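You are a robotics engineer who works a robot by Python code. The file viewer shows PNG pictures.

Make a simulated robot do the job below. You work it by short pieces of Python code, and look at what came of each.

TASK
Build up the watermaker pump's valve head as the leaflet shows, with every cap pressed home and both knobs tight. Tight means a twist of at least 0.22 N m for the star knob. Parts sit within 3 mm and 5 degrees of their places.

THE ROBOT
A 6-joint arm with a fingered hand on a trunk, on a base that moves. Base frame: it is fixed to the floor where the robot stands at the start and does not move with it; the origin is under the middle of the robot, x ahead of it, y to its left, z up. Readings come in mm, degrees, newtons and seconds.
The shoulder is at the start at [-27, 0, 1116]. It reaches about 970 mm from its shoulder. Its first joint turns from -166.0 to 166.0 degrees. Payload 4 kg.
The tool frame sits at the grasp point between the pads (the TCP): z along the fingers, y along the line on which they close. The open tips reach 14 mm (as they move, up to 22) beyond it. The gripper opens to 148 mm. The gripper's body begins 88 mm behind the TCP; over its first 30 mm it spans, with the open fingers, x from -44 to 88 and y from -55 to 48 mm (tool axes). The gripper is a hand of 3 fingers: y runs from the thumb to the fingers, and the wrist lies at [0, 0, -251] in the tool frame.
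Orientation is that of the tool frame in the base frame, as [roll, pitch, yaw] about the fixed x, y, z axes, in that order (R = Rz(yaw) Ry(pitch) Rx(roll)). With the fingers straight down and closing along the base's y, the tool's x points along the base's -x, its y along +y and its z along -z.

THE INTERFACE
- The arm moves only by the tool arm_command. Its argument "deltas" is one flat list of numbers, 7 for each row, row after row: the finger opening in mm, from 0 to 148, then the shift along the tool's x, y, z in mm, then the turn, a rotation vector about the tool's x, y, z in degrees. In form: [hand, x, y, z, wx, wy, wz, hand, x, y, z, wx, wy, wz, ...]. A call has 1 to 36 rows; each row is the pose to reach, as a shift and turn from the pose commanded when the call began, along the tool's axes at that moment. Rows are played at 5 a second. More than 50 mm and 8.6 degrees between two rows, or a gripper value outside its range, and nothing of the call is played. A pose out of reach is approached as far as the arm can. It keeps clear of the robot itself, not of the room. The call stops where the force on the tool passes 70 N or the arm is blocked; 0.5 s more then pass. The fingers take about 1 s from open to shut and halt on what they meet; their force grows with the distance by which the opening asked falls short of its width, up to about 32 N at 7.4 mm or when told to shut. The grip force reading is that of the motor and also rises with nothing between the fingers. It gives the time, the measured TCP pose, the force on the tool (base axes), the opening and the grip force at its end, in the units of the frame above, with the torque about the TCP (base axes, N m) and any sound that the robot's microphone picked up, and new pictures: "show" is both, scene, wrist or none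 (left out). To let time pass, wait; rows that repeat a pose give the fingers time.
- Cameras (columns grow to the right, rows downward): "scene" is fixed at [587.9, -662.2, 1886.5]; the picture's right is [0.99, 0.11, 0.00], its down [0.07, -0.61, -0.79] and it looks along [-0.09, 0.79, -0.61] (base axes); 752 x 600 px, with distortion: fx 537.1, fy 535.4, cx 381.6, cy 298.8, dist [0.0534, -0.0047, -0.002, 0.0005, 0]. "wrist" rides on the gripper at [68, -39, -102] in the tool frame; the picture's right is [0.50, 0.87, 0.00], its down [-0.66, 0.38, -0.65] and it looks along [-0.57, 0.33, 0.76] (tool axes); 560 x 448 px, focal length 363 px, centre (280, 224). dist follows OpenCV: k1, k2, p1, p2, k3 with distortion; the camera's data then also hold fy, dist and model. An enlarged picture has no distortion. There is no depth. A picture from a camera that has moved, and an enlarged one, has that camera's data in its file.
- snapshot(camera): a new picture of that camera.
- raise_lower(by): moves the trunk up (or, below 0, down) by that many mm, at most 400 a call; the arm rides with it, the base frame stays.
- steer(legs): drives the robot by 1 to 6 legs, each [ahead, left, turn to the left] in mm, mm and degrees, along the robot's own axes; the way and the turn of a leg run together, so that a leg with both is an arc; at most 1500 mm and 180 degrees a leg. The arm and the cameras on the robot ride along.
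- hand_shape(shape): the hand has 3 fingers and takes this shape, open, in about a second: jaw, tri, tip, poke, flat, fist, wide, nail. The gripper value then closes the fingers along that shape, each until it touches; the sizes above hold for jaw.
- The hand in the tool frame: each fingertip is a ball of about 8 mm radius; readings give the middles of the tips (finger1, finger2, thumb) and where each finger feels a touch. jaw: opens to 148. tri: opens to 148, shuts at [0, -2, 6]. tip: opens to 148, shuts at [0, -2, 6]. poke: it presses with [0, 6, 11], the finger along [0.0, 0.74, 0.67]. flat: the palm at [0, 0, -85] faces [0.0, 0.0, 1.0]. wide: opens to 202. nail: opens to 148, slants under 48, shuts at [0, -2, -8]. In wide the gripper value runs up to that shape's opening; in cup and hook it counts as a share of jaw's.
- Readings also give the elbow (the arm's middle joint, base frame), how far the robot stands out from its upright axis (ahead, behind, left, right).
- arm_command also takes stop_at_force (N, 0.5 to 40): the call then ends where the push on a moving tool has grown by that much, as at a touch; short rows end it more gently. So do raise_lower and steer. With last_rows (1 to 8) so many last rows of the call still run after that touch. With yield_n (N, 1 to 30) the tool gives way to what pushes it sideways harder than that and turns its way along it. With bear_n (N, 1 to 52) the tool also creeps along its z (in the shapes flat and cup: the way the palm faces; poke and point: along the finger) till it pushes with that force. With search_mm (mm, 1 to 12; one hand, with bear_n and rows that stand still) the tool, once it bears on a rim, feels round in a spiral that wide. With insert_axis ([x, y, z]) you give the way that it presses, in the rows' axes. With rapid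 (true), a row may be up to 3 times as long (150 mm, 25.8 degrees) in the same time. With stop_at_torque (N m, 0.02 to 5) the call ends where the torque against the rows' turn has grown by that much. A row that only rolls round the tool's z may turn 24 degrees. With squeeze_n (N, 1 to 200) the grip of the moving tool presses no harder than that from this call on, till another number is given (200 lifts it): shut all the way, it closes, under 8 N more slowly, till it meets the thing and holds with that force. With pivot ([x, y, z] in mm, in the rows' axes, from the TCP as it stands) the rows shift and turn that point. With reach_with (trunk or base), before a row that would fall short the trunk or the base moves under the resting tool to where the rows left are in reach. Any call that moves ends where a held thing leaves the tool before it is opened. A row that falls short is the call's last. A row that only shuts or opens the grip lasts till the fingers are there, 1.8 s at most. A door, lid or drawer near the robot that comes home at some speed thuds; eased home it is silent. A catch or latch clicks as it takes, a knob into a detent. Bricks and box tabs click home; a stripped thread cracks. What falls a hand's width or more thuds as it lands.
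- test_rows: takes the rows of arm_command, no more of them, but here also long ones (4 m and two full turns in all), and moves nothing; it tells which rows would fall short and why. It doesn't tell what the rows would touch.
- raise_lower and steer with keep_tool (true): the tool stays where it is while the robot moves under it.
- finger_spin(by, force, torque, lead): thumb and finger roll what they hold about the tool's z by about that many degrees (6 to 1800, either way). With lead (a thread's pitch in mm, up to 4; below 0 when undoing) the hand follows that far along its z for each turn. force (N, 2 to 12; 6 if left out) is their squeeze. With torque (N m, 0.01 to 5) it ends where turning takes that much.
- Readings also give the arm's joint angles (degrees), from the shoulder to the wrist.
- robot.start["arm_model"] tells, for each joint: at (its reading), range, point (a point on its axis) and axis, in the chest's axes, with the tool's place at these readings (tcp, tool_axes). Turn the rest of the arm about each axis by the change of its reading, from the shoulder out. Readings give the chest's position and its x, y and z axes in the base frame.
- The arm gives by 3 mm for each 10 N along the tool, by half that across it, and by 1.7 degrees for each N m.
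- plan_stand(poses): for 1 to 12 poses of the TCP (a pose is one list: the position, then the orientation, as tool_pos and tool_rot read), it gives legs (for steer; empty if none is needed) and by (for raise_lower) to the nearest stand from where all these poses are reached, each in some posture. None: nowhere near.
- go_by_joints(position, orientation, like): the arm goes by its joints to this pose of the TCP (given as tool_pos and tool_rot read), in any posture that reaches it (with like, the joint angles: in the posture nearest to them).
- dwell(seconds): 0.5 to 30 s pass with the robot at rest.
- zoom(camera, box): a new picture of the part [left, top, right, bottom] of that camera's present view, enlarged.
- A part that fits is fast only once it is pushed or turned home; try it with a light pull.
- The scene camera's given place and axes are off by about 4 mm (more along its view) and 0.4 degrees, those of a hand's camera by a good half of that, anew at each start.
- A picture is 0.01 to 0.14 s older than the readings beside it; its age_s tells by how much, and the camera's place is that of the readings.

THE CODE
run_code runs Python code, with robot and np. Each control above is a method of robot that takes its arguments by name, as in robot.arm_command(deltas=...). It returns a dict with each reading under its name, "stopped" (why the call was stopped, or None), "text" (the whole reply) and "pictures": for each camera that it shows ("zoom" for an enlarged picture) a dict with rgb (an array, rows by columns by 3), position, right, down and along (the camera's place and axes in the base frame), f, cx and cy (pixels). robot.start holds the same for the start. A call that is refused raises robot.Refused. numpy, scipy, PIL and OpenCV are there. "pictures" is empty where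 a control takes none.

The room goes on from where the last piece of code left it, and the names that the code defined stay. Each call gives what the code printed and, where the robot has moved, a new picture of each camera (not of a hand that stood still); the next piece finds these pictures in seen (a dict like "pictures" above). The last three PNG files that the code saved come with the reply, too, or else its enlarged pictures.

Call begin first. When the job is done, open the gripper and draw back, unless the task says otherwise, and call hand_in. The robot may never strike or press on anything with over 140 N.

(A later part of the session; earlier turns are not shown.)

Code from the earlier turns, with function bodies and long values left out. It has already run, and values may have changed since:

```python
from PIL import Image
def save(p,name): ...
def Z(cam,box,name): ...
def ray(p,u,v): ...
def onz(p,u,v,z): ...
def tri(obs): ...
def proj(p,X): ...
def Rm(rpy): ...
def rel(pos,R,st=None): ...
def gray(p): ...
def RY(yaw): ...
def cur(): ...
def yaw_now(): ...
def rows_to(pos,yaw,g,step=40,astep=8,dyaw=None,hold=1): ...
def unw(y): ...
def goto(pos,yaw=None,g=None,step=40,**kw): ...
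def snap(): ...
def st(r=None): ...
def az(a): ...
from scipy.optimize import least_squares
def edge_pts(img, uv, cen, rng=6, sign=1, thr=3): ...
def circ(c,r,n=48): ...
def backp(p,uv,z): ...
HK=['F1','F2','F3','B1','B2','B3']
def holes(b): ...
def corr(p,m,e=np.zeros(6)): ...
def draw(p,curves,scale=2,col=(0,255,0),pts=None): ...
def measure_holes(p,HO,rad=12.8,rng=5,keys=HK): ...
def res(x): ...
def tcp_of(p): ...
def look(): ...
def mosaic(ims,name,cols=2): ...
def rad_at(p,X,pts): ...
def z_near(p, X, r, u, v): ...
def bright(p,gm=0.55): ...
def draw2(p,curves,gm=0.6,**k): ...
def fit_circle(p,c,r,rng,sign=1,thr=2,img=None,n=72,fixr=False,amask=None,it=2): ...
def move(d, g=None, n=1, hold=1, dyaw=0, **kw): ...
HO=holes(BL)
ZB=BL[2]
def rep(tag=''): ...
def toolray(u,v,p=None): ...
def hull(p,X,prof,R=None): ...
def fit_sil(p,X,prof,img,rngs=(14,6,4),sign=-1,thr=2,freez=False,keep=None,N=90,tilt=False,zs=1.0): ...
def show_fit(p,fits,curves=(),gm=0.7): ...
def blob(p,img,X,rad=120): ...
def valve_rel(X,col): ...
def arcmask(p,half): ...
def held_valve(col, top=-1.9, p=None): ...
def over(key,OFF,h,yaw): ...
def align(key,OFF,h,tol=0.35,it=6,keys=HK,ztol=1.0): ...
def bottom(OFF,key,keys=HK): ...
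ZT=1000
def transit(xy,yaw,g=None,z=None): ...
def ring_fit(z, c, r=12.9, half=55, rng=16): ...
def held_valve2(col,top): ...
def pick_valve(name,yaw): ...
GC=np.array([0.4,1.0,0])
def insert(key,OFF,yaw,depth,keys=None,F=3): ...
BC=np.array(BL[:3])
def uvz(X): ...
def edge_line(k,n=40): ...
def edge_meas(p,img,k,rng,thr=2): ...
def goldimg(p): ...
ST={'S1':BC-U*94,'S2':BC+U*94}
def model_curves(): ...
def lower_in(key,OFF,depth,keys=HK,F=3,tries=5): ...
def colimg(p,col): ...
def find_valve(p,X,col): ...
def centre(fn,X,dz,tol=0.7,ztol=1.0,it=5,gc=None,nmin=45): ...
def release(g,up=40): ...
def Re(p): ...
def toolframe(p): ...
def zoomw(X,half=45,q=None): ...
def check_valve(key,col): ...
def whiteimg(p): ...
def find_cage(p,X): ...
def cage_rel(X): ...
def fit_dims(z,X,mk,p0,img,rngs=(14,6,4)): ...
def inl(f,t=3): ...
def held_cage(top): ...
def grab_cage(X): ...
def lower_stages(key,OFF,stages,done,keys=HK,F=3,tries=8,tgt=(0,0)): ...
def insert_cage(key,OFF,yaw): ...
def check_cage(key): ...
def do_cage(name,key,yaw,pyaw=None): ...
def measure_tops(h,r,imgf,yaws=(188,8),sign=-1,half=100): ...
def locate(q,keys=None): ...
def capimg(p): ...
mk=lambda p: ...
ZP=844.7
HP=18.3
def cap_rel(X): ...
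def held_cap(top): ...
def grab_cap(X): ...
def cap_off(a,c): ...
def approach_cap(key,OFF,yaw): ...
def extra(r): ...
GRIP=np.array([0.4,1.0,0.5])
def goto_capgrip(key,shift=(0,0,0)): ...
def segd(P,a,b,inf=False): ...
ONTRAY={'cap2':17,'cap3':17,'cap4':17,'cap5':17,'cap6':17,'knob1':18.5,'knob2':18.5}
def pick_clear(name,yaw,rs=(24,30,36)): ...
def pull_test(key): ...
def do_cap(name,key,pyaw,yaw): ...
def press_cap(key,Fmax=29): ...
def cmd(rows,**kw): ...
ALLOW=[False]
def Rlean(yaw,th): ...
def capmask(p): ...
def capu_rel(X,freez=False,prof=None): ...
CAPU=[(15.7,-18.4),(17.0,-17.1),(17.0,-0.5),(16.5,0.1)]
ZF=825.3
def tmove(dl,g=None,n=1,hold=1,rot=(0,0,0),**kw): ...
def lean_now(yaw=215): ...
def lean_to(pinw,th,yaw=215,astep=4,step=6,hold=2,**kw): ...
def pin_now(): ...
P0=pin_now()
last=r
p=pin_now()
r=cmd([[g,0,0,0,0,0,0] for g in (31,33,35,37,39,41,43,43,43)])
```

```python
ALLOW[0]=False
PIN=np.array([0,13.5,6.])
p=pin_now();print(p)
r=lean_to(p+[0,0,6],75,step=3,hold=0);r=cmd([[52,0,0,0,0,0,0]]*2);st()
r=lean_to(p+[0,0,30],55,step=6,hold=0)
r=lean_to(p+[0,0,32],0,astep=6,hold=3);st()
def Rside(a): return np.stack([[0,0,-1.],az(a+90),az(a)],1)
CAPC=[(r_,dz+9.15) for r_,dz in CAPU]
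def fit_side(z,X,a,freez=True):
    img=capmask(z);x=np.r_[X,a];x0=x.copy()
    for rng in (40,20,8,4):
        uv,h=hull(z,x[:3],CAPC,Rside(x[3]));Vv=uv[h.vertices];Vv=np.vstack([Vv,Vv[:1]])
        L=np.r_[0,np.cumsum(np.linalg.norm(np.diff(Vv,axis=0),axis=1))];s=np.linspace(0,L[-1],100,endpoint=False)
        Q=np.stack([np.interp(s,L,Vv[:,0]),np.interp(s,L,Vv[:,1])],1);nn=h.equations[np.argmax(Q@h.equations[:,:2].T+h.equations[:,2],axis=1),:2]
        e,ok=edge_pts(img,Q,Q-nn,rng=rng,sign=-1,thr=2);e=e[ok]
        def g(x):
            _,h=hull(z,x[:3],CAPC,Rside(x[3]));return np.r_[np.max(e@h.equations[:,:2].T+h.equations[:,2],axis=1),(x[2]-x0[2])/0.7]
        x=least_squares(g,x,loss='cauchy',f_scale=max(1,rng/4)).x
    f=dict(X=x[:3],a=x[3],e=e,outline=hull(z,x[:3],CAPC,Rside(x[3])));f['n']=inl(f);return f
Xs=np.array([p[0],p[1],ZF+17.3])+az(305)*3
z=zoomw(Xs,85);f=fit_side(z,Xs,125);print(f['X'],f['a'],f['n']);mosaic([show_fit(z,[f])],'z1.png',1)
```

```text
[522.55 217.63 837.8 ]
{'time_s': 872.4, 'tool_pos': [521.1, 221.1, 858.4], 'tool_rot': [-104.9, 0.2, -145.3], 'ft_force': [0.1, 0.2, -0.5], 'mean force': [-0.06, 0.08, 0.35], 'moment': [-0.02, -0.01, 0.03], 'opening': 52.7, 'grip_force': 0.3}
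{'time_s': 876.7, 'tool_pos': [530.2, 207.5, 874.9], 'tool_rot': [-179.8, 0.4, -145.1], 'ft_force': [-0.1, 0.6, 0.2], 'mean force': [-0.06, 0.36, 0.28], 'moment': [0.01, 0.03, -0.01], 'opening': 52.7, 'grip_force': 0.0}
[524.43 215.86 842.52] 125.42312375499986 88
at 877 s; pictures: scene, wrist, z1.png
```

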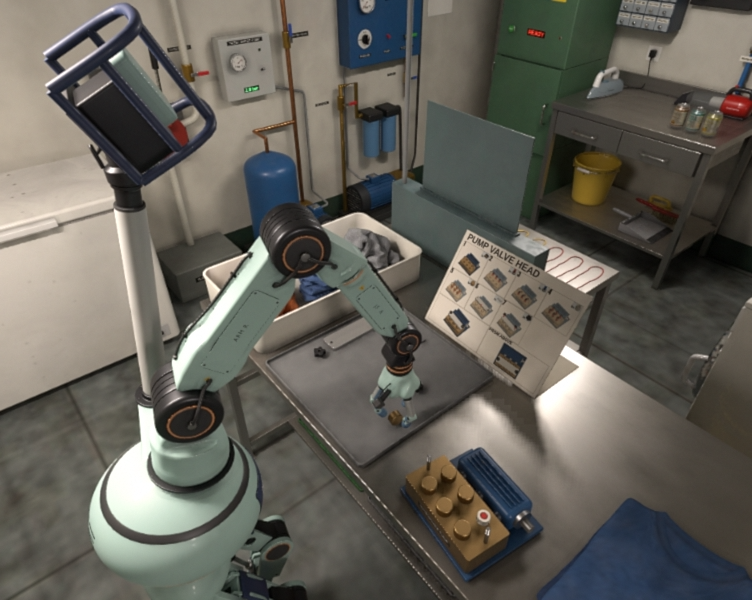

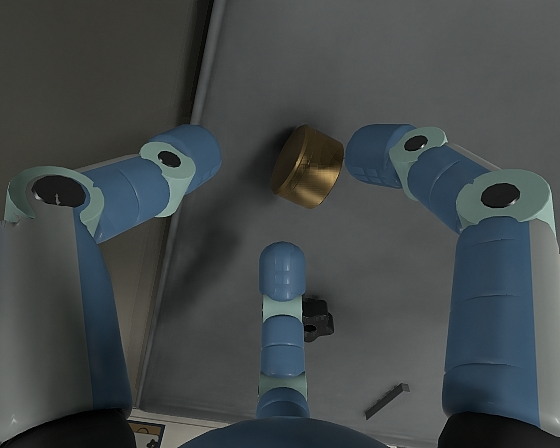

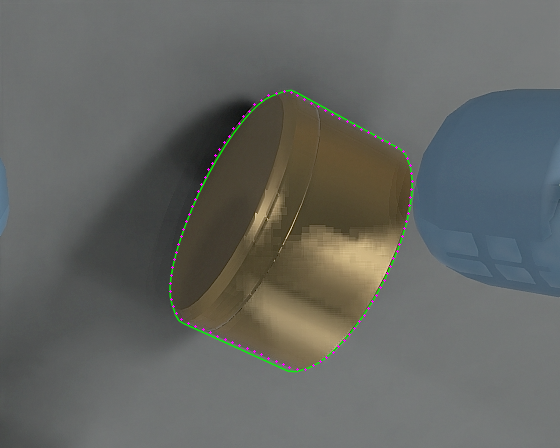

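```python
PIN=np.array([0,12.5,5.5]);Xs=f['X'];a=f['a']
r=lean_to(Xs+[0,0,12],-4,step=8,hold=2,stop_at_force=3)
for i in range(5):
    z=zoomw(Xs,85);f=fit_side(z,np.array([*Xs[:2],ZF+17.3]),a);Xs=f['X'];a=f['a'];R,t=toolframe(z);d=Xs-(t+R@PIN);print(Xs,a,f['n'],d)
    if np.linalg.norm(d)<1.0: break
    if np.linalg.norm(d[:2])>1.5 and d[2]<-4: d[2]=0
    tmove(R.T@d*0.9,n=3,hold=2,stop_at_force=3)
IM=[show_fit(z,[f])]
r=cmd([[28,0,0,0,0,0,0]]*4,squeeze_n=7.5);print(r['opening'],r['grip_force'],r['fingertips'],r.get('touch'),r['mean force'])
z=zoomw(Xs,85);f=fit_side(z,Xs,a);R,t=toolframe(z);print(R.T@(f['X']-t),f['a'],f['n']);IM.append(show_fit(z,[f]));mosaic(IM,'z1.png')
```

```text
[524.1  214.33 843.99] 125.6007474051011 73 [ -2.65  -0.67 -11.6 ]
[523.15 214.79 843.04] 125.44536678859633 84 [  1.97   0.86 -11.75]
[524.48 214.65 842.57] 125.24909268514598 84 [  0.23  -0.14 -12.  ]
STOPPED: stopped in row 5: the force on the tool changed by as much as was asked; the commanded pose now lies on the row's line, as far along as the tool got
[524.76 214.56 842.94] 125.443042820954 85 [ 1.14 -0.43 -2.29]
STOPPED: stopped in row 4: the force on the tool changed by as much as was asked; the commanded pose now lies on the row's line, as far along as the tool got
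[524.67 214.52 842.97] 125.51919948602254 85 [ 1.36 -0.82 -2.18]
STOPPED: stopped in row 3: the force on the tool changed by as much as was asked; the commanded pose now lies on the row's line, as far along as the tool got
33.2 7.8 [[20.8, 8.9, 4.4], [-22.1, 9.7, 6.0], [-0.5, -17.8, 3.0]] [[15.7, 9.9, 6.1], [-17.0, 10.5, 6.3], None] [-0.74, 0.61, 0.8]
[-8.11 13.63 17.94] 124.28928701885046 55
at 890 s; pictures: scene, wrist, z1.png
```

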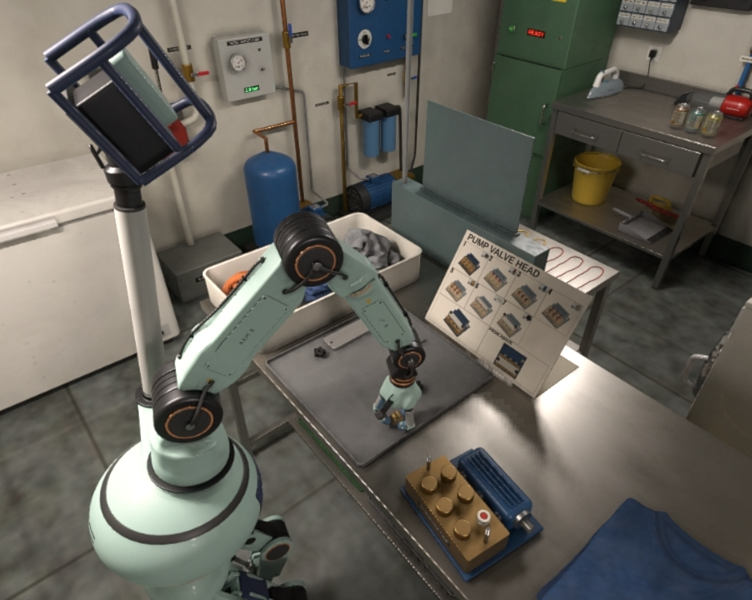

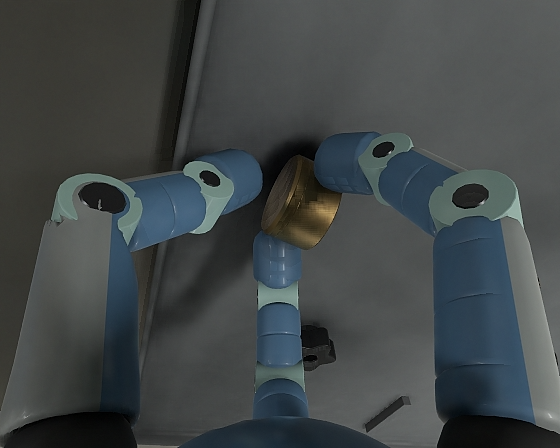

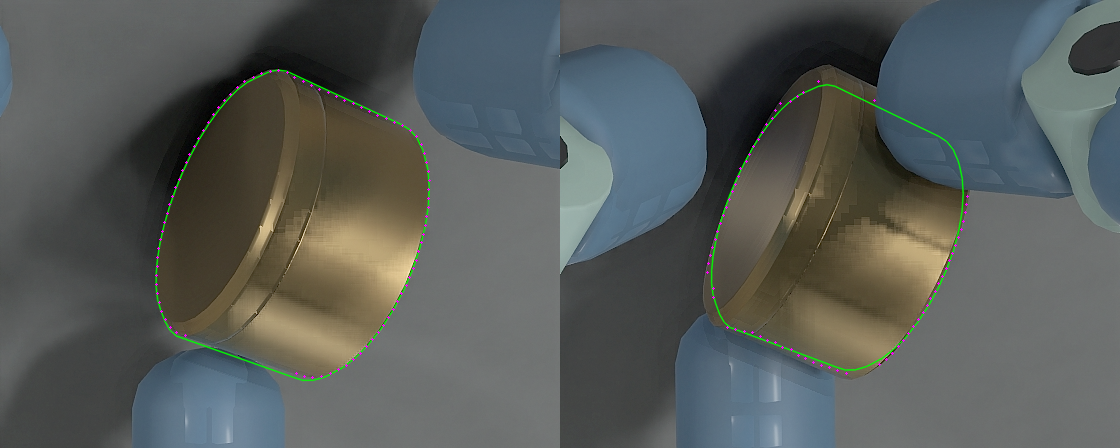

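```python
PIN=np.array([-0.6,9.8,6.5]);P1=pin_now();print(P1)
cmd([[28,0,0,0,0,0,0]]*2,squeeze_n=9)
r=lean_to(P1+[0,0,12],-4,step=4);print(r['opening'],r['fingertips'],r.get('touch'));IM=[zoomw(pin_now(),80)]
P2=P1+az(125)*25
r=lean_to([P2[0],P2[1],ZF+36],62);print(r['opening'],r['fingertips'],r.get('touch'));IM.append(zoomw(pin_now(),80))
mosaic([bright(i,.7) for i in IM],'z1.png');Z('scene',[345,370,425,434],'z2.png');
```

```text
[524.   214.72 844.81]
33.6 [[20.8, 8.5, 3.7], [-22.2, 8.0, 5.3], [-0.4, -17.4, 1.2]] [[16.2, 7.2, 6.4], [-16.3, 8.0, 5.8], None]
33.6 [[20.8, 8.5, 3.7], [-22.2, 8.0, 5.3], [-0.4, -17.4, 1.2]] [[15.8, 8.7, 6.0], [-16.4, 7.2, 5.6], None]
at 896 s; pictures: scene, wrist, z1.png, z2.png
```

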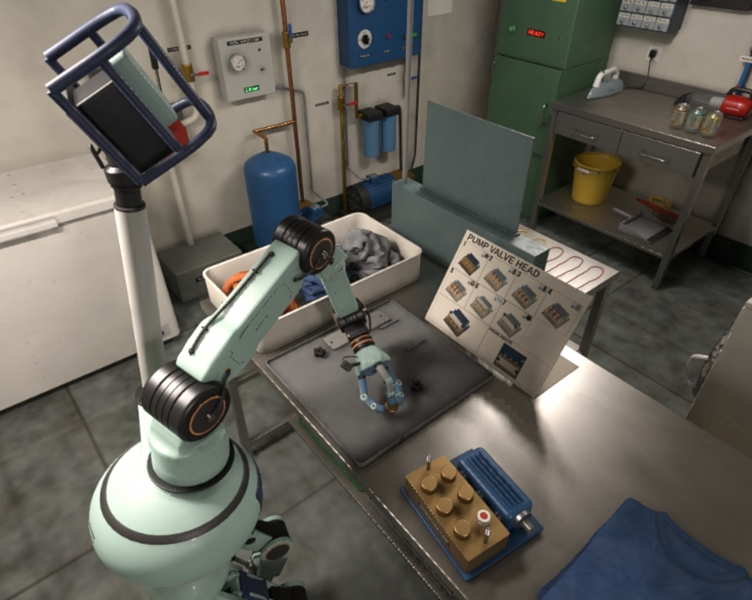

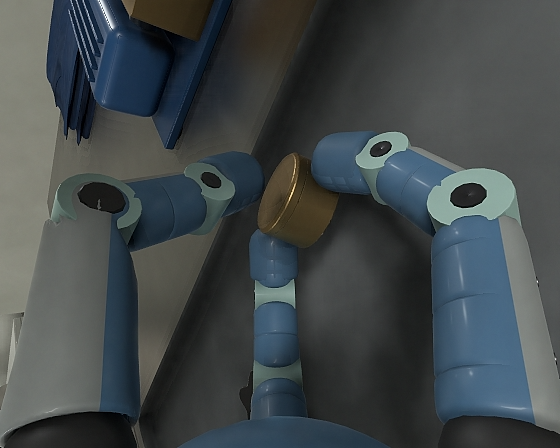

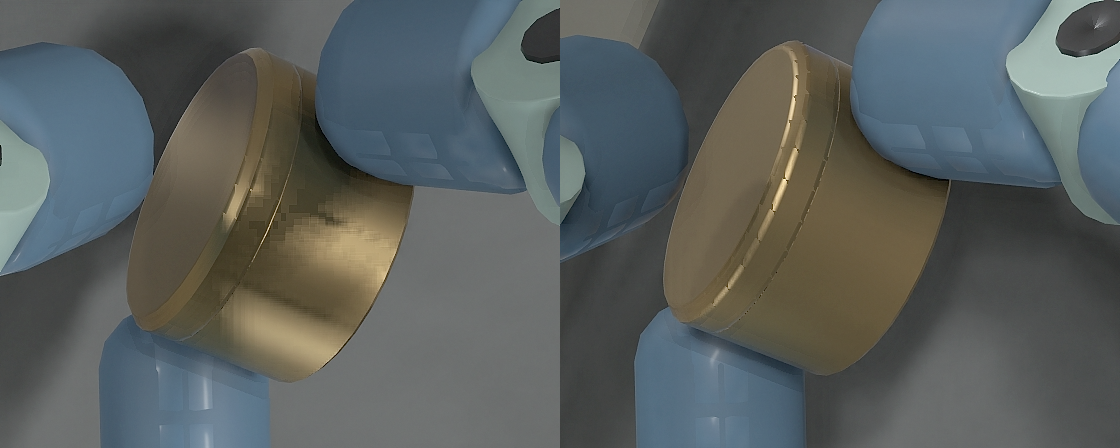

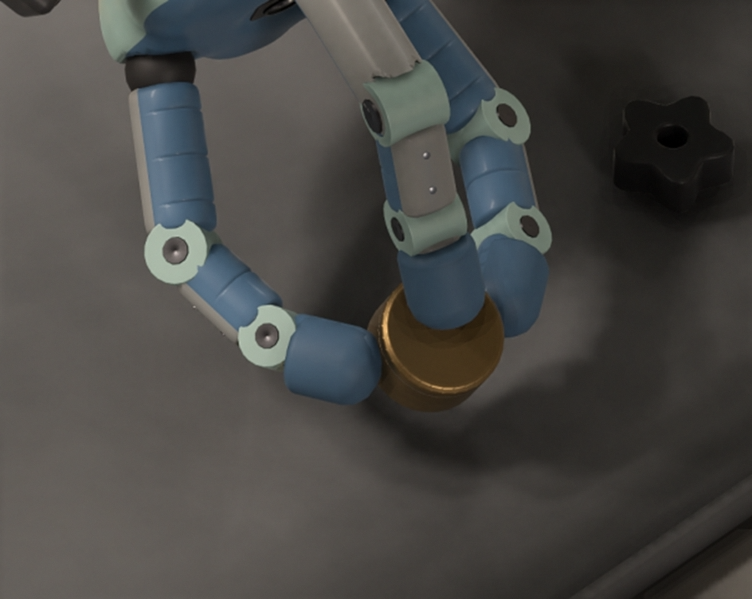

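```python
ALLOW[0]=True
r=lean_to([P2[0],P2[1],ZF+24],62,step=4,stop_at_force=3)
r=lean_to([P2[0],P2[1],ZF+13],62,step=1,hold=0,stop_at_force=1.8);print(pin_now(),r['ft_force'],r.get('touch'))
r=cmd([[g,0,0,0,0,0,0] for g in (31,33,35,37,39,41,43,43,43)]);st();print(r.get('touch'),extra(r))
ALLOW[0]=False
p=pin_now();r=lean_to(p+[0,0,8],62,step=4,hold=0);cmd([[48,0,0,0,0,0,0]]*2)
r=lean_to(p+[0,0,32],50,step=6,hold=0);r=lean_to(p+[0,0,36],0,astep=6,hold=3);st()
Z('scene',[345,370,425,434],'z2.png');
```

```text
[509.91 234.99 838.29] [-0.3, -0.2, -0.4] [[16.0, 8.1, 6.8], [-16.9, 7.7, 6.1], None]
{'time_s': 902.0, 'tool_pos': [509.0, 235.4, 850.3], 'tool_rot': [-118.0, -0.2, -145.1], 'ft_force': [0.2, -0.1, -0.3], 'mean force': [-0.14, 0.33, -0.02], 'moment': [0.01, -0.02, 0.02], 'opening': 42.1, 'grip_force': 0.1}
None []
{'time_s': 907.5, 'tool_pos': [513.6, 226.3, 881.2], 'tool_rot': [-179.8, 0.1, -144.7], 'ft_force': [-0.5, 0.3, 0.0], 'mean force': [-0.09, 0.08, -0.01], 'moment': [0.02, 0.03, -0.02], 'opening': 47.0, 'grip_force': 0.0}
at 908 s; pictures: scene, wrist, z2.png
```

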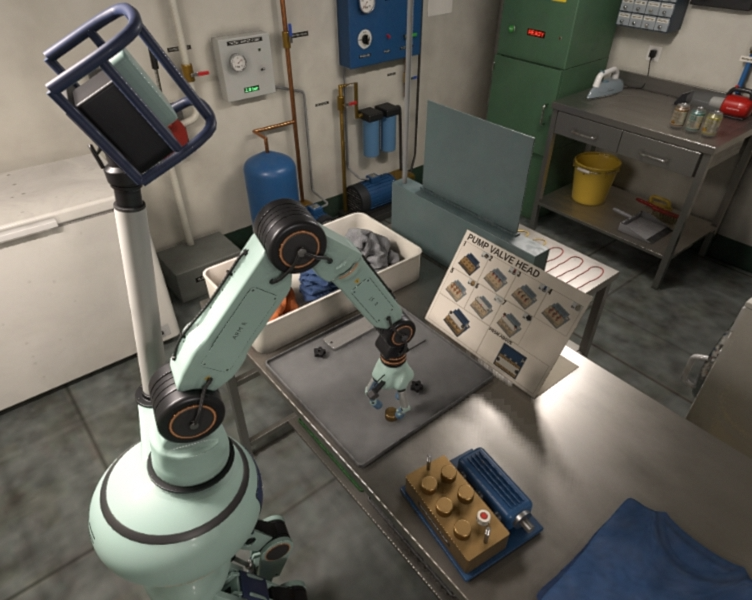

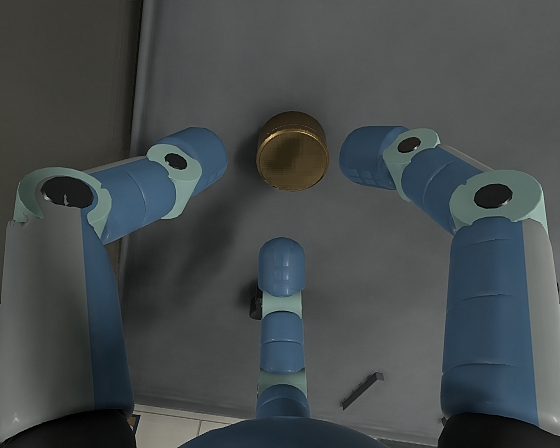

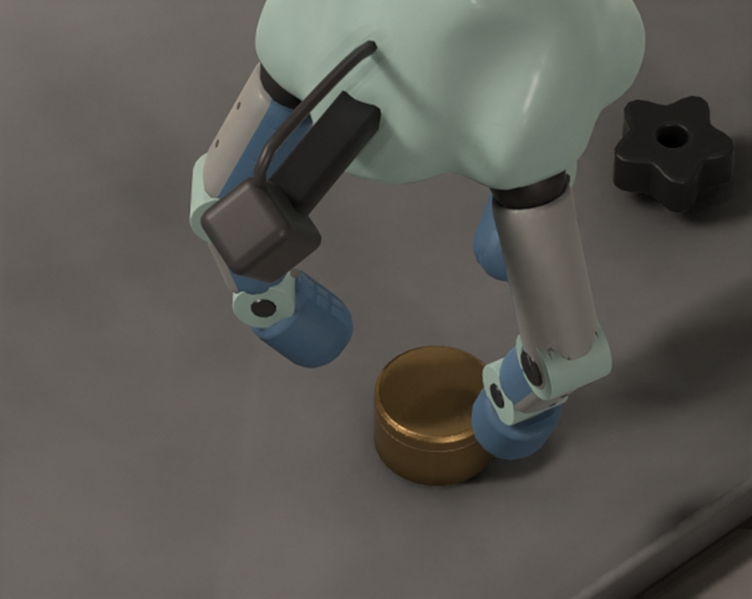

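```python
def grab_cap2(X):
    z,f=cap_rel(X);X=f['X'];R,t=toolframe(z);d=X+[0,0,0.5]-(t+R@GC);print('found',X,f['n']);assert f['n']>45
    move([d[0],d[1],-3],hold=0);r=move([0,0,d[2]+3],n=3,hold=2,stop_at_force=5);assert not r['stopped']
    X,z,f=centre(cap_rel,X,0.0,tol=1.0,ztol=3)
    r=move([0,0,-9],n=9,hold=0,stop_at_force=2.5);assert r['stopped'];t0=look()['tcp']
    move([0,0,3.0],hold=2)
    r=cmd([[0,0,0,0,0,0,0]]*3,squeeze_n=7.5);print(r['opening'],r['grip_force'],r['fingertips'],r.get('touch'))
    z=zoomw(X-[0,0,8],85);top=X[2]-0.4-z['tcp'][2];print('touch tcp',t0,'top',top)
    cmd([[0,0,0,0,0,0,0]]*2,squeeze_n=12)
    move([0,0,24],n=3,hold=0);move([0,0,30],n=2,hold=2)
    z,a,c,im=held_cap(top);IM.append(im);print(last['opening'],last.get('touch'));return a,c
q=look();X=onz(q,292,163,ZP);goto(X+[0,0,32],212,g=46);move([0,0,0],hold=1)
IM=[];a,c=grab_cap2(X);assert np.linalg.norm((a-c)[:2])<2;ONTRAY.pop('cap5',None)
O2,q,d=approach_cap('B3',cap_off(a,c),212);print(last['opening']);assert last['opening']>24
b,q=lower_stages('B3',O2,[9,-2.5],1.3,F=3.5,tries=6);IM.append(zoomw(HO['B3']+[0,0,10],80,q));mosaic(IM,'z1.png')
```

```text
found [512.37 230.46 844.7 ] 90
  centre [512.31 231.31 844.7 ] 89 [0.4  1.53 0.9 ]
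  centre [511.74 231.42 844.7 ] 89 [ 0.08 -0.2  -0.33]
STOPPED: stopped in row 9: the force on the tool changed by as much as was asked; the commanded pose now lies on the row's line, as far along as the tool got
29.2 6.9 [[19.3, 11.5, 6.2], [-18.7, 10.6, 5.9], [-0.2, -21.9, 6.3]] [[14.8, 8.5, 5.4], [-13.7, 8.4, 6.4], [-0.7, -16.8, 5.2]]
touch tcp [512.35 231.73 839.86] top 1.7782679640782817
held: top [-0.28  0.81 -1.78] 73 74 bottom [ 0.62  0.11 16.51] 51 53
29.1 [[15.5, 8.7, 4.7], [-13.2, 8.8, 4.4], [0.6, -17.3, 4.8]]
  align [-2.81  2.31  1.69] 39 [ 0.23 -0.38 -0.18]
  align [ 0.4  -0.25 -0.87] 40 [ 0.15 -1.31 -1.11]
  align [-0.09 -0.18 -3.15] 37 [-0.38 -0.78 -0.62]
  align [-0.31  0.11 -0.32] 33 [-0.43  1.01 -1.4 ]
[9, 11, 13]
28.9
  b [-0.75  0.99  8.49] [0.3, -1.1, -0.2]
STOPPED: stopped in row 10: the force on the tool changed by as much as was asked; the commanded pose now lies on the row's line, as far along as the tool got
  b [ 0.1  -0.9  -1.26] [0.1, 0.9, 0.6]
at 931 s; pictures: scene, wrist, z1.png
```

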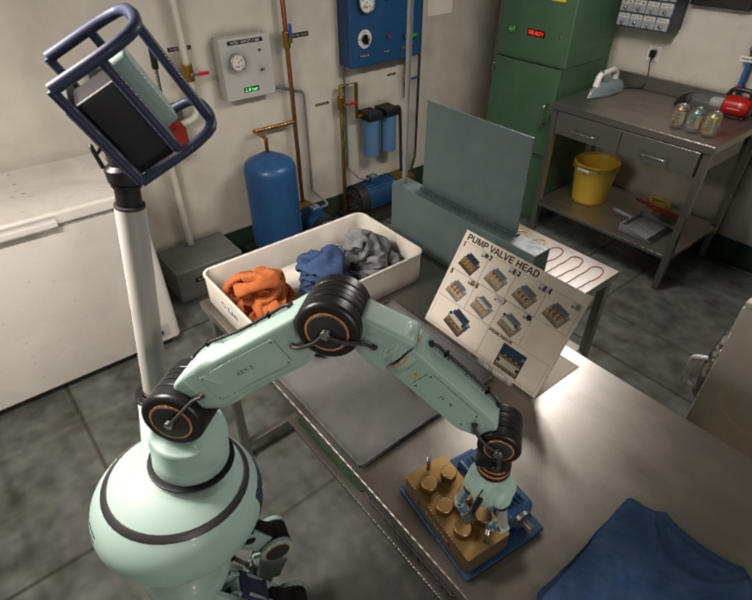

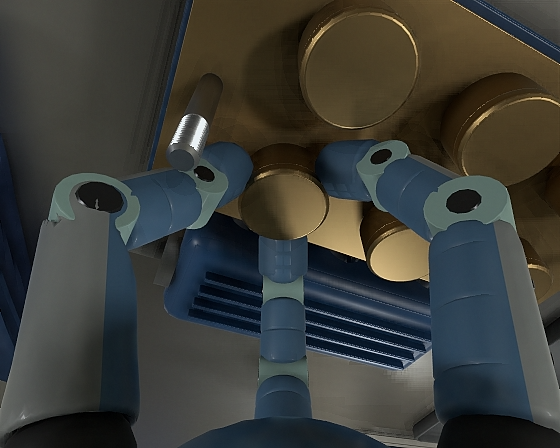

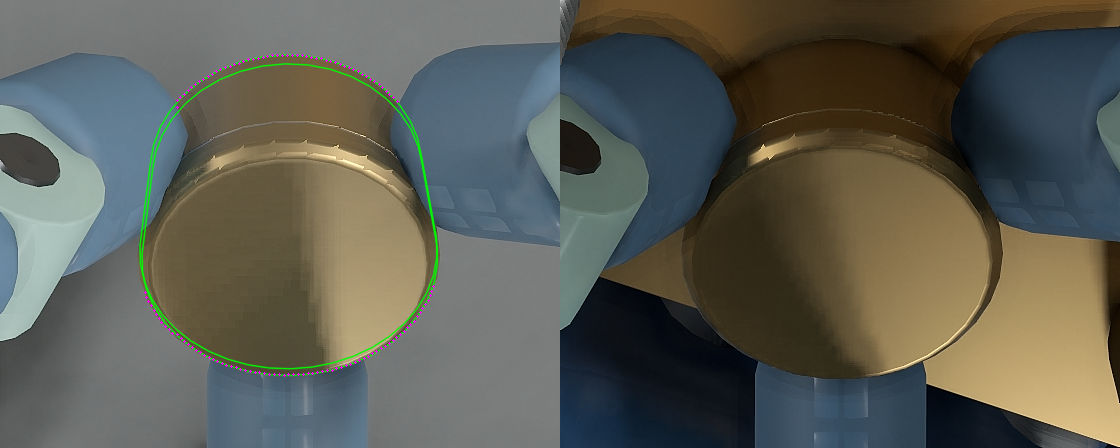

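```python
cmd([[40,0,0,0,0,0,0]]*3);move([0,0,30],n=3,hold=1)
press_cap('B3');ok=pull_test('B3')
p,_=cur();goto([p[0],p[1],ZT]);goto(BC+az(218)*25+[0,0,105],188,g=148);move([0,0,0],hold=2)
q=locate(look());print(q['e'],q['per'])
z=zoomw(BC+[0,0,10],180,q)
Image.fromarray(draw(dict(q,rgb=bright(q,.7)),[circ(HO[k]+[0,0,17.3],16.5) for k in HK]+model_curves()+[circ(ST[s]+[0,0,47.3],3.5) for s in ST])).save('z1.png')
Z('scene',[395,440,535,570],'z2.png');
```

```text
align [-0.52 -0.42 -9.56] 43 [ 0.11  0.3  -0.56]
  align [-0.32  0.68  0.45] 41 [ 0.24 -0.32  0.04]
STOPPED: stopped in row 6: the force on the tool changed by as much as was asked; the commanded pose now lies on the row's line, as far along as the tool got
touch [ 0.28 -0.72 18.7 ] [0.5, -0.5, 1.1]
  press [-0.5, 0.02, 8.6] []
  press [-0.9, -0.8, 16.67] []
  press [-0.54, -2.05, 22.3] []
  press [-0.84, -2.6, 29.12] []
pressed [-0.35 -0.54 17.88] None
  align [  2.01   0.64 -12.47] 42 [-0.16 -1.62 -0.87]
  align [-0.12  0.33 -0.63] 41 [-0.63 -0.14 -0.79]
  pull [1.07, -2.07, 0.11] []
  pull [2.54, -2.6, -2.89] []
  pull [2.01, -2.64, -3.44] []
FAST
[ 0.96  0.09 -0.15 -0.03  0.04 -0.02] [40, 23, 13, 17]
at 955 s; pictures: scene, wrist, z1.png, z2.png
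```

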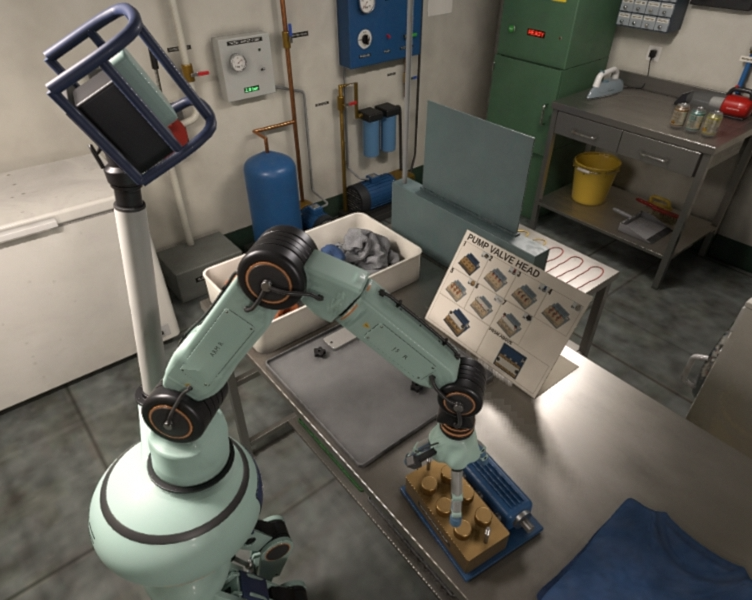

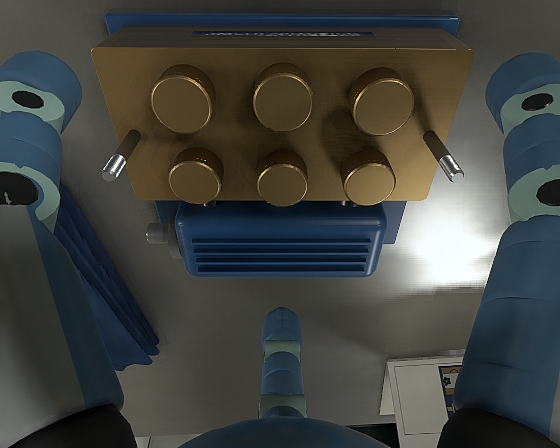

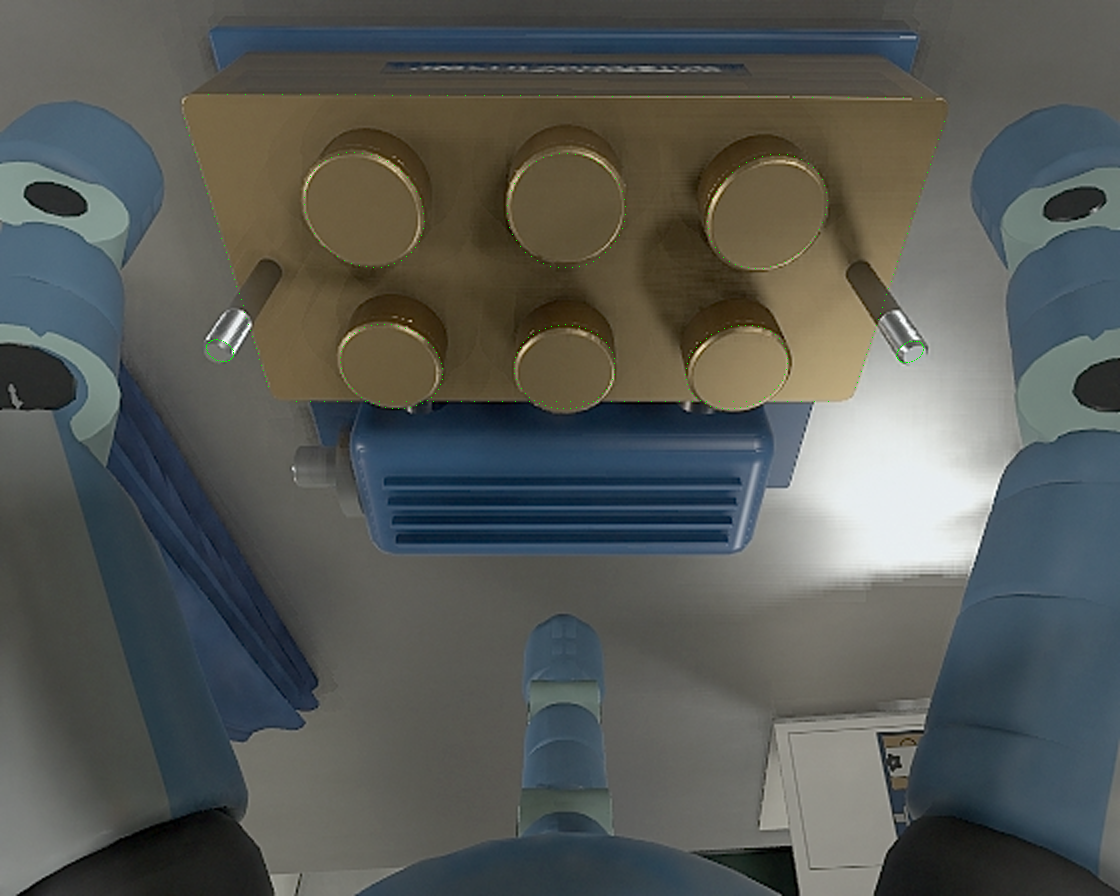

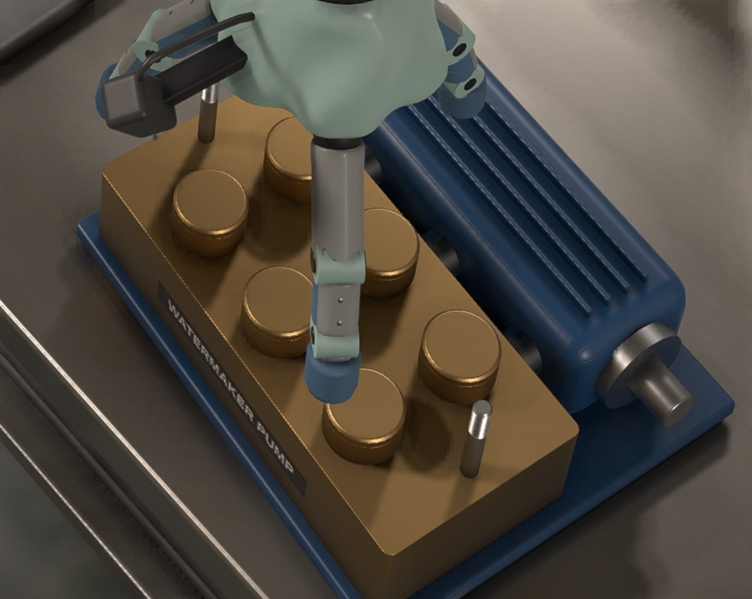

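```python
goto(HO['B3']+[0,0,100],212,g=10);goto(HO['B3']+[0,0,65],212,g=2)
press_cap('B3',33)
cmd([[41,0,0,0,0,0,0]]*3)
O=GRIP+[0,-0.3,-1.0]
q,d=align('B3',O,HP+13,tol=0.7,it=4,ztol=2)
r=move([d[0],d[1],d[2]-14],n=6,hold=1,stop_at_force=4);q,d=align('B3',O,HP-1,tol=0.6,it=3,ztol=1.5)
r=cmd([[0,0,0,0,0,0,0]]*3,squeeze_n=7.5);r=cmd([[0,0,0,0,0,0,0]]*3,squeeze_n=12);print(r['mean force']);n=0
for i in range(5):
    r=move([0,0,1.0],hold=2);n+=1;print('  pull',r['mean force'],bottom(O,'B3')[0])
    if r['mean force'][2]<-5: break
move([0,0,-1.0*n],hold=1);st();cmd([[40,0,0,0,0,0,0]]*3);move([0,0,40],n=3,hold=2);
```

```text
align [ -0.41   0.41 -30.54] 47 [ 0.07  0.22 -0.26]
  align [-1.58  0.23  1.43] 42 [0.19 0.69 0.07]
  align [0.36 0.5  0.08] 43 [ 0.98 -0.92 -0.18]
STOPPED: stopped in row 7: the force on the tool changed by as much as was asked; the commanded pose now lies on the row's line, as far along as the tool got
touch [-0.21 -1.77 18.68] [0.3, -0.1, 0.2]
  press [-0.38, 0.04, 6.59] []
  press [-2.46, -0.76, 15.82] []
  press [-1.54, 0.21, 22.37] []
  press [-2.38, 0.28, 31.25] []
  press [-3.17, -1.32, 33.32] []
pressed [-0.32 -1.05 18.02] None
  align [  1.27   1.06 -11.92] 46 [ 0.32 -0.65 -0.78]
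  align [ 0.52 -0.16  0.19] 42 [-0.06 -1.02 -1.39]
  align [-1.31  0.22 -0.86] 38 [ 1.9  -0.38 -0.13]
  align [-0.5   0.15  0.26] 36 [-0.17 -0.12  0.56]
[-0.37, -1.69, -0.07]
  pull [-0.26, -1.46, -2.15] [ 0.45 -0.68 17.04]
  pull [0.63, -1.91, -3.82] [ 0.34 -0.69 17.03]
  pull [0.37, 0.34, -0.22] [-0.48 -0.62 20.13]
  pull [0.0, -0.46, -0.59] [-0.44 -0.77 20.67]
  pull [-0.08, -0.31, -0.93] [-0.62  0.35 21.77]
{'time_s': 978.8, 'tool_pos': [723.5, -51.7, 900.3], 'tool_rot': [179.9, 0.1, -147.8], 'ft_force': [-0.2, 0.3, -1.5], 'mean force': None, 'moment': [0.0, 0.02, 0.0], 'opening': 26.2, 'grip_force': 8.5}
at 981 s; pictures: scene, wrist
```

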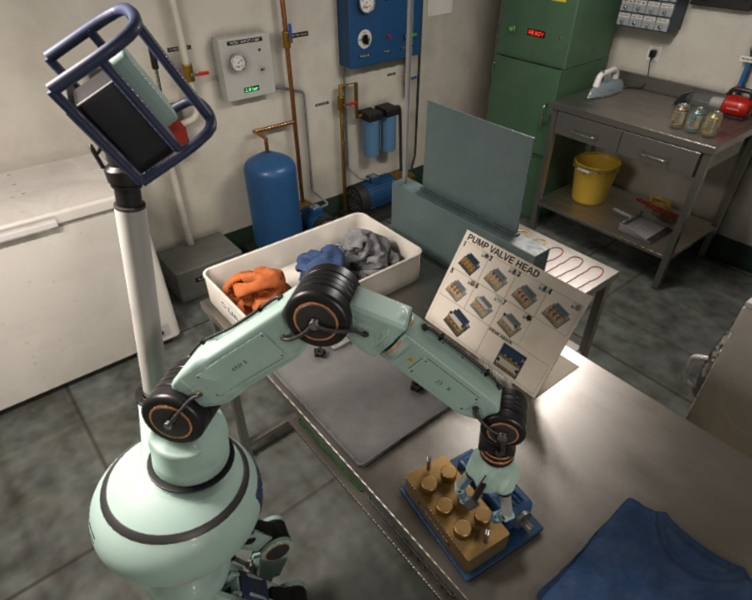

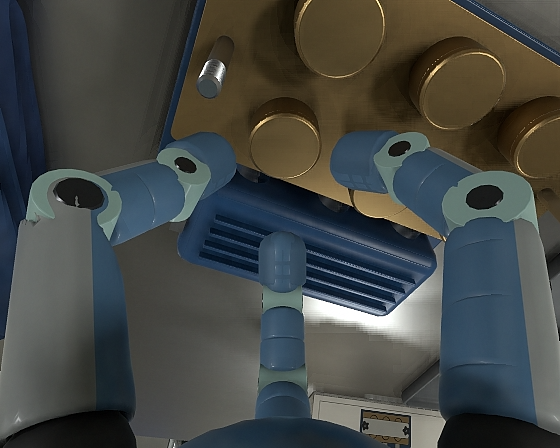

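```python
def pull2(key,Fp=2.8,stp=0.8,nmax=6):
    cmd([[41,0,0,0,0,0,0]]*3)
    O=GRIP+[0,-0.3,-1.5]
    q,d=align(key,O,HP+13,tol=0.8,it=3,ztol=2)
    r=move([d[0],d[1],d[2]-13],n=6,hold=1,stop_at_force=4);q,d=align(key,O,HP,tol=0.7,it=3,ztol=1.2)
    r=cmd([[0,0,0,0,0,0,0]]*3,squeeze_n=7.5);print('grip',r['mean force'],r['opening']);n=0
    for i in range(nmax):
        r=move([0,0,stp],hold=3);n+=1;print('  pull',r['mean force'],bottom(O,key)[0],r['opening'],extra(r))
        if r['mean force'][2]<-Fp: break
    ok=r['mean force'][2]<-Fp
    move([0,0,-stp*n],n=2,hold=1);cmd([[40,0,0,0,0,0,0]]*3);move([0,0,34],n=3,hold=2)
    print('FAST' if ok else 'LOOSE');return ok
pull2('B3',nmax=4)
press_cap('B3',33)
pull2('B3')
```

```text
align [  0.55  -0.72 -27.76] 45 [-0.49 -0.42 -1.18]
  align [-0.02  0.65  1.21] 41 [-0.75 -0.54 -0.9 ]
  align [-0.04  1.02  0.35] 37 [ 0.15 -0.51 -1.04]
  align [ 1.07 -0.45  0.55] 38 [ 0.11  0.27 -0.83]
  align [ 0.09 -0.59 -0.41] 39 [ 0.29 -0.22 -1.  ]
grip [0.29, 0.08, 0.18] 28.8
  pull [-0.27, -0.23, -0.01] [-0.01  0.56 19.41] 28.7 []
  pull [0.08, 0.14, -0.09] [ 0.    0.61 20.34] 28.7 []
  pull [-0.12, -0.18, -0.77] [ 0.99  0.76 21.06] 29.6 []
  pull [0.09, 0.23, -1.04] [ 0.07  0.56 21.85] 29.5 []
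LOOSE
  align [ -1.92   0.69 -16.64] 46 [ 1.27  0.17 -1.47]
  align [-0.9  -0.82  0.32] 37 [-0.97  0.27 -0.29]
  align [-0.08  0.49  0.54] 40 [ 1.15 -0.33 -0.73]
STOPPED: stopped in row 5: the force on the tool changed by as much as was asked; the commanded pose now lies on the row's line, as far along as the tool got
touch [ 0.04  0.3  18.85] [0.0, -0.1, 0.8]
  press [0.25, 1.55, 6.26] []
  press [1.41, 1.06, 12.88] []
  press [-1.27, 0.2, 20.21] []
  press [-1.62, -1.31, 28.85] []
  press [0.04, -0.43, 30.45] []
  press [-1.21, 0.44, 34.62] []
pressed [-0.43 -0.1  17.99] None
  align [  1.79  -0.   -11.98] 43 [-1.2   0.21 -1.03]
  align [ 0.7  -0.1  -1.81] 43 [ 0.63 -0.22 -1.23]
  align [-0.76 -1.07  1.59] 34 [ 0.57  0.27 -0.99]
  align [-0.28  0.91  0.39] 35 [ 0.49  0.43 -2.15]
  align [-0.27  0.81 -0.5 ] 38 [ 0.56  0.02 -1.9 ]
grip [-0.02, 0.46, 0.09] 28.9
  pull [1.13, 0.69, -0.14] [-0.12 -0.33 18.44] 28.8 []
  pull [1.79, 0.05, -1.51] [-0.16 -0.36 18.51] 28.7 []
  pull [2.47, 0.52, -2.11] [-0.13 -0.34 18.98] 28.4 []
  pull [2.67, 0.2, -3.57] [-0.11 -0.3  19.57] 28.1 []
FAST
at 1021 s; pictures: scene, wrist
```

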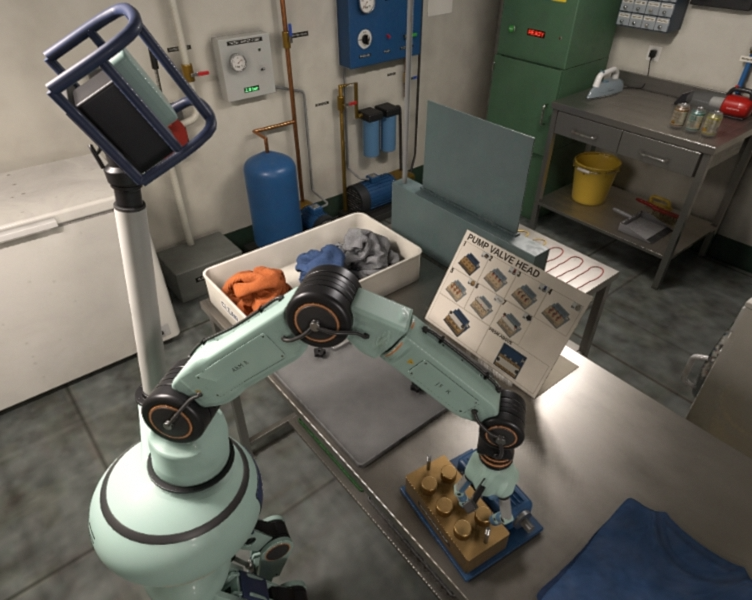

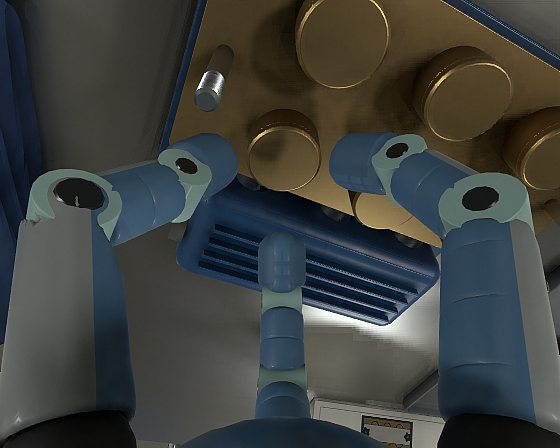

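```python
for key,yaw in [('B3',212),('F3',224),('F2',188),('B2',188),('B1',164),('F1',152)]:
    p,_=cur();goto([p[0],p[1],ZB+80],None);goto(HO[key]+[0,0,80],yaw,g=2);goto(HO[key]+[0,0,45],yaw,g=2)
    print(key);press_cap(key,30)
p,_=cur();goto([p[0],p[1],ZT])
```

```text
B3
  align [  1.69  -0.16 -10.3 ] 45 [ 0.41 -0.98 -0.7 ]
  align [-0.58  0.66  1.21] 40 [-0.37 -0.06 -1.07]
STOPPED: stopped in row 6: the force on the tool changed by as much as was asked; the commanded pose now lies on the row's line, as far along as the tool got
touch [ 1.   -0.66 18.62] [0.0, 0.5, 0.9]
  press [-0.13, -3.02, 8.52] []
  press [-2.84, -2.64, 15.88] []
  press [-3.95, -1.08, 22.98] []
  press [-6.8, -0.64, 30.0] []
  press [-4.95, -0.22, 31.7] []
pressed [ 0.68  0.01 17.68] None
F3
  align [ 0.11  0.96 -9.24] 77 [ 0.36  0.39 -0.63]
  align [-1.12 -0.24  0.76] 68 [ 0.02  0.12 -1.09]
  align [-0.61 -0.08  0.09] 72 [ 0.75 -0.79  0.12]
STOPPED: stopped in row 7: the force on the tool changed by as much as was asked; the commanded pose now lies on the row's line, as far along as the tool got
touch [-0.12 -0.23 18.02] [0.0, -0.3, 0.4]
  press [-2.5, -0.13, 9.31] []
  press [-3.6, -0.25, 16.69] []
  press [-4.14, -1.42, 23.67] []
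  press [-6.44, -0.32, 30.68] []
pressed [-0.39 -0.28 17.6 ] None
F2
  align [ 0.07 -0.6  -7.57] 67 [-0.31  0.84 -0.65]
  align [ 0.    0.99 -1.83] 77 [-0.5   0.65 -0.16]
  align [-0.47 -0.17  0.13] 82 [ 0.31  0.11 -0.67]
STOPPED: stopped in row 7: the force on the tool changed by as much as was asked; the commanded pose now lies on the row's line, as far along as the tool got
touch [ 0.85 -0.51 18.67] [0.2, 0.4, 0.5]
  press [-0.38, 0.13, 7.01] []
  press [-2.89, 1.03, 17.42] []
  press [-3.65, 0.08, 24.7] []
  press [-4.35, 2.3, 30.22] []
pressed [ 0.66 -0.16 17.98] None
B2
  align [-1.    3.79 -9.16] 36 [ 0.57 -0.55 -0.66]
  align [ 0.68 -0.24  0.15] 25 [-0.14  0.88 -0.83]
STOPPED: stopped in row 5: the force on the tool changed by as much as was asked; the commanded pose now lies on the row's line, as far along as the tool got
touch [-0.77  2.41 18.64] [0.0, 0.9, 1.4]
  press [0.66, -0.13, 8.92] []
  press [0.44, 0.62, 18.87] []
  press [-1.64, -1.9, 26.15] []
  press [-2.13, -0.09, 28.39] []
  press [-2.3, 0.28, 33.16] []
pressed [-1.07  2.73 17.94] None
B1
  align [ 0.26  0.67 -9.54] 39 [0.97 0.15 0.12]
  align [-0.55 -0.32  1.25] 40 [ 0.57 -0.62 -1.21]
STOPPED: stopped in row 5: the force on the tool changed by as much as was asked; the commanded pose now lies on the row's line, as far along as the tool got
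touch [ 0.67  0.25 18.48] [-0.2, -0.3, 1.0]
  press [-0.92, 1.92, 9.89] []
  press [-0.95, 0.98, 17.54] []
  press [-1.43, -0.37, 24.38] []
  press [-1.19, -1.96, 29.52] []
  press [-1.55, -2.95, 32.08] []
pressed [ 0.63  0.7  17.62] None
F1
  align [-2.92  0.38 -6.07] 77 [-0.1  -0.2  -1.21]
  align [-0.01  0.62 -0.18] 73 [ 0.6  -1.11 -2.28]
STOPPED: stopped in row 8: the force on the tool changed by as much as was asked; the commanded pose now lies on the row's line, as far along as the tool got
touch [-0.48 -0.66 18.03] [0.5, 1.1, 1.2]
  press [0.83, 0.35, 7.35] []
  press [-1.13, 0.47, 17.74] []
  press [-0.55, 2.53, 25.21] []
  press [-2.5, 2.8, 31.02] []
pressed [-0.53 -0.36 17.43] None
at 1085 s; pictures: scene, wrist
```

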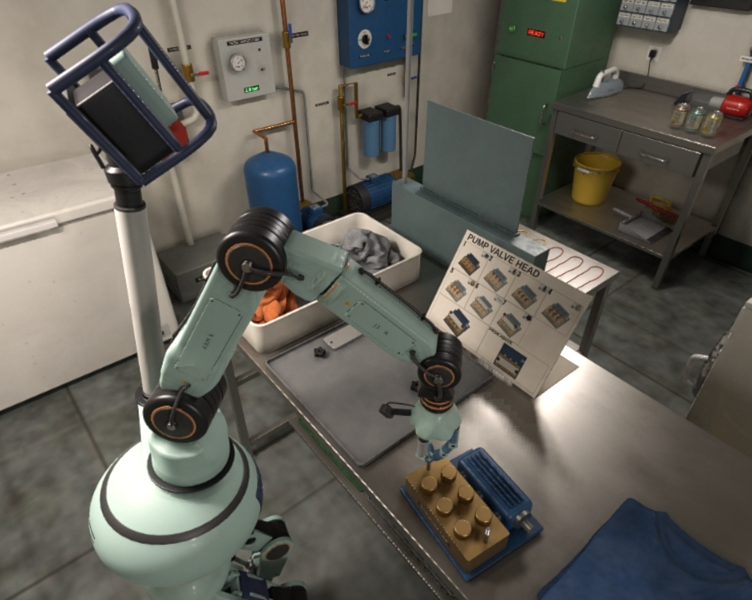

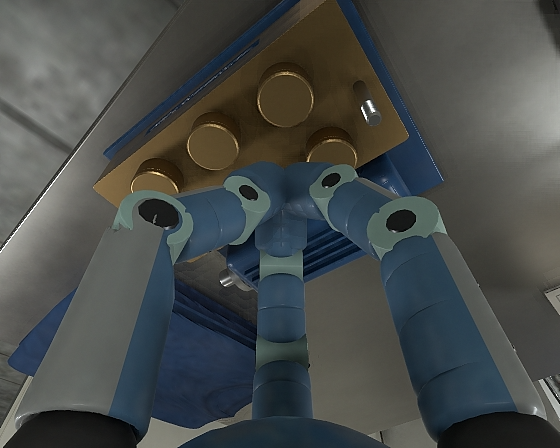

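```python
H1=np.array([312.6,477.7,838.3]);H2=np.array([440.9,614.2,838.3]);BM=(H1+H2)/2
goto([450,350,ZT],190,g=148);goto(BM+az(227)*30+[0,0,95],197);move([0,0,0],hold=2)
qa=look();za=zoomw(BM+az(137)*35,100,qa)
goto(BM+az(317)*10+[0,0,110],287);move([0,0,0],hold=2)
qb=look();zb=zoomw(BM+az(137)*20,100,qb)
mosaic([bright(i,.75) for i in (qa,za,qb,zb)],'z1.png')
```

```text
at 1093 s; pictures: scene, wrist, z1.png
```

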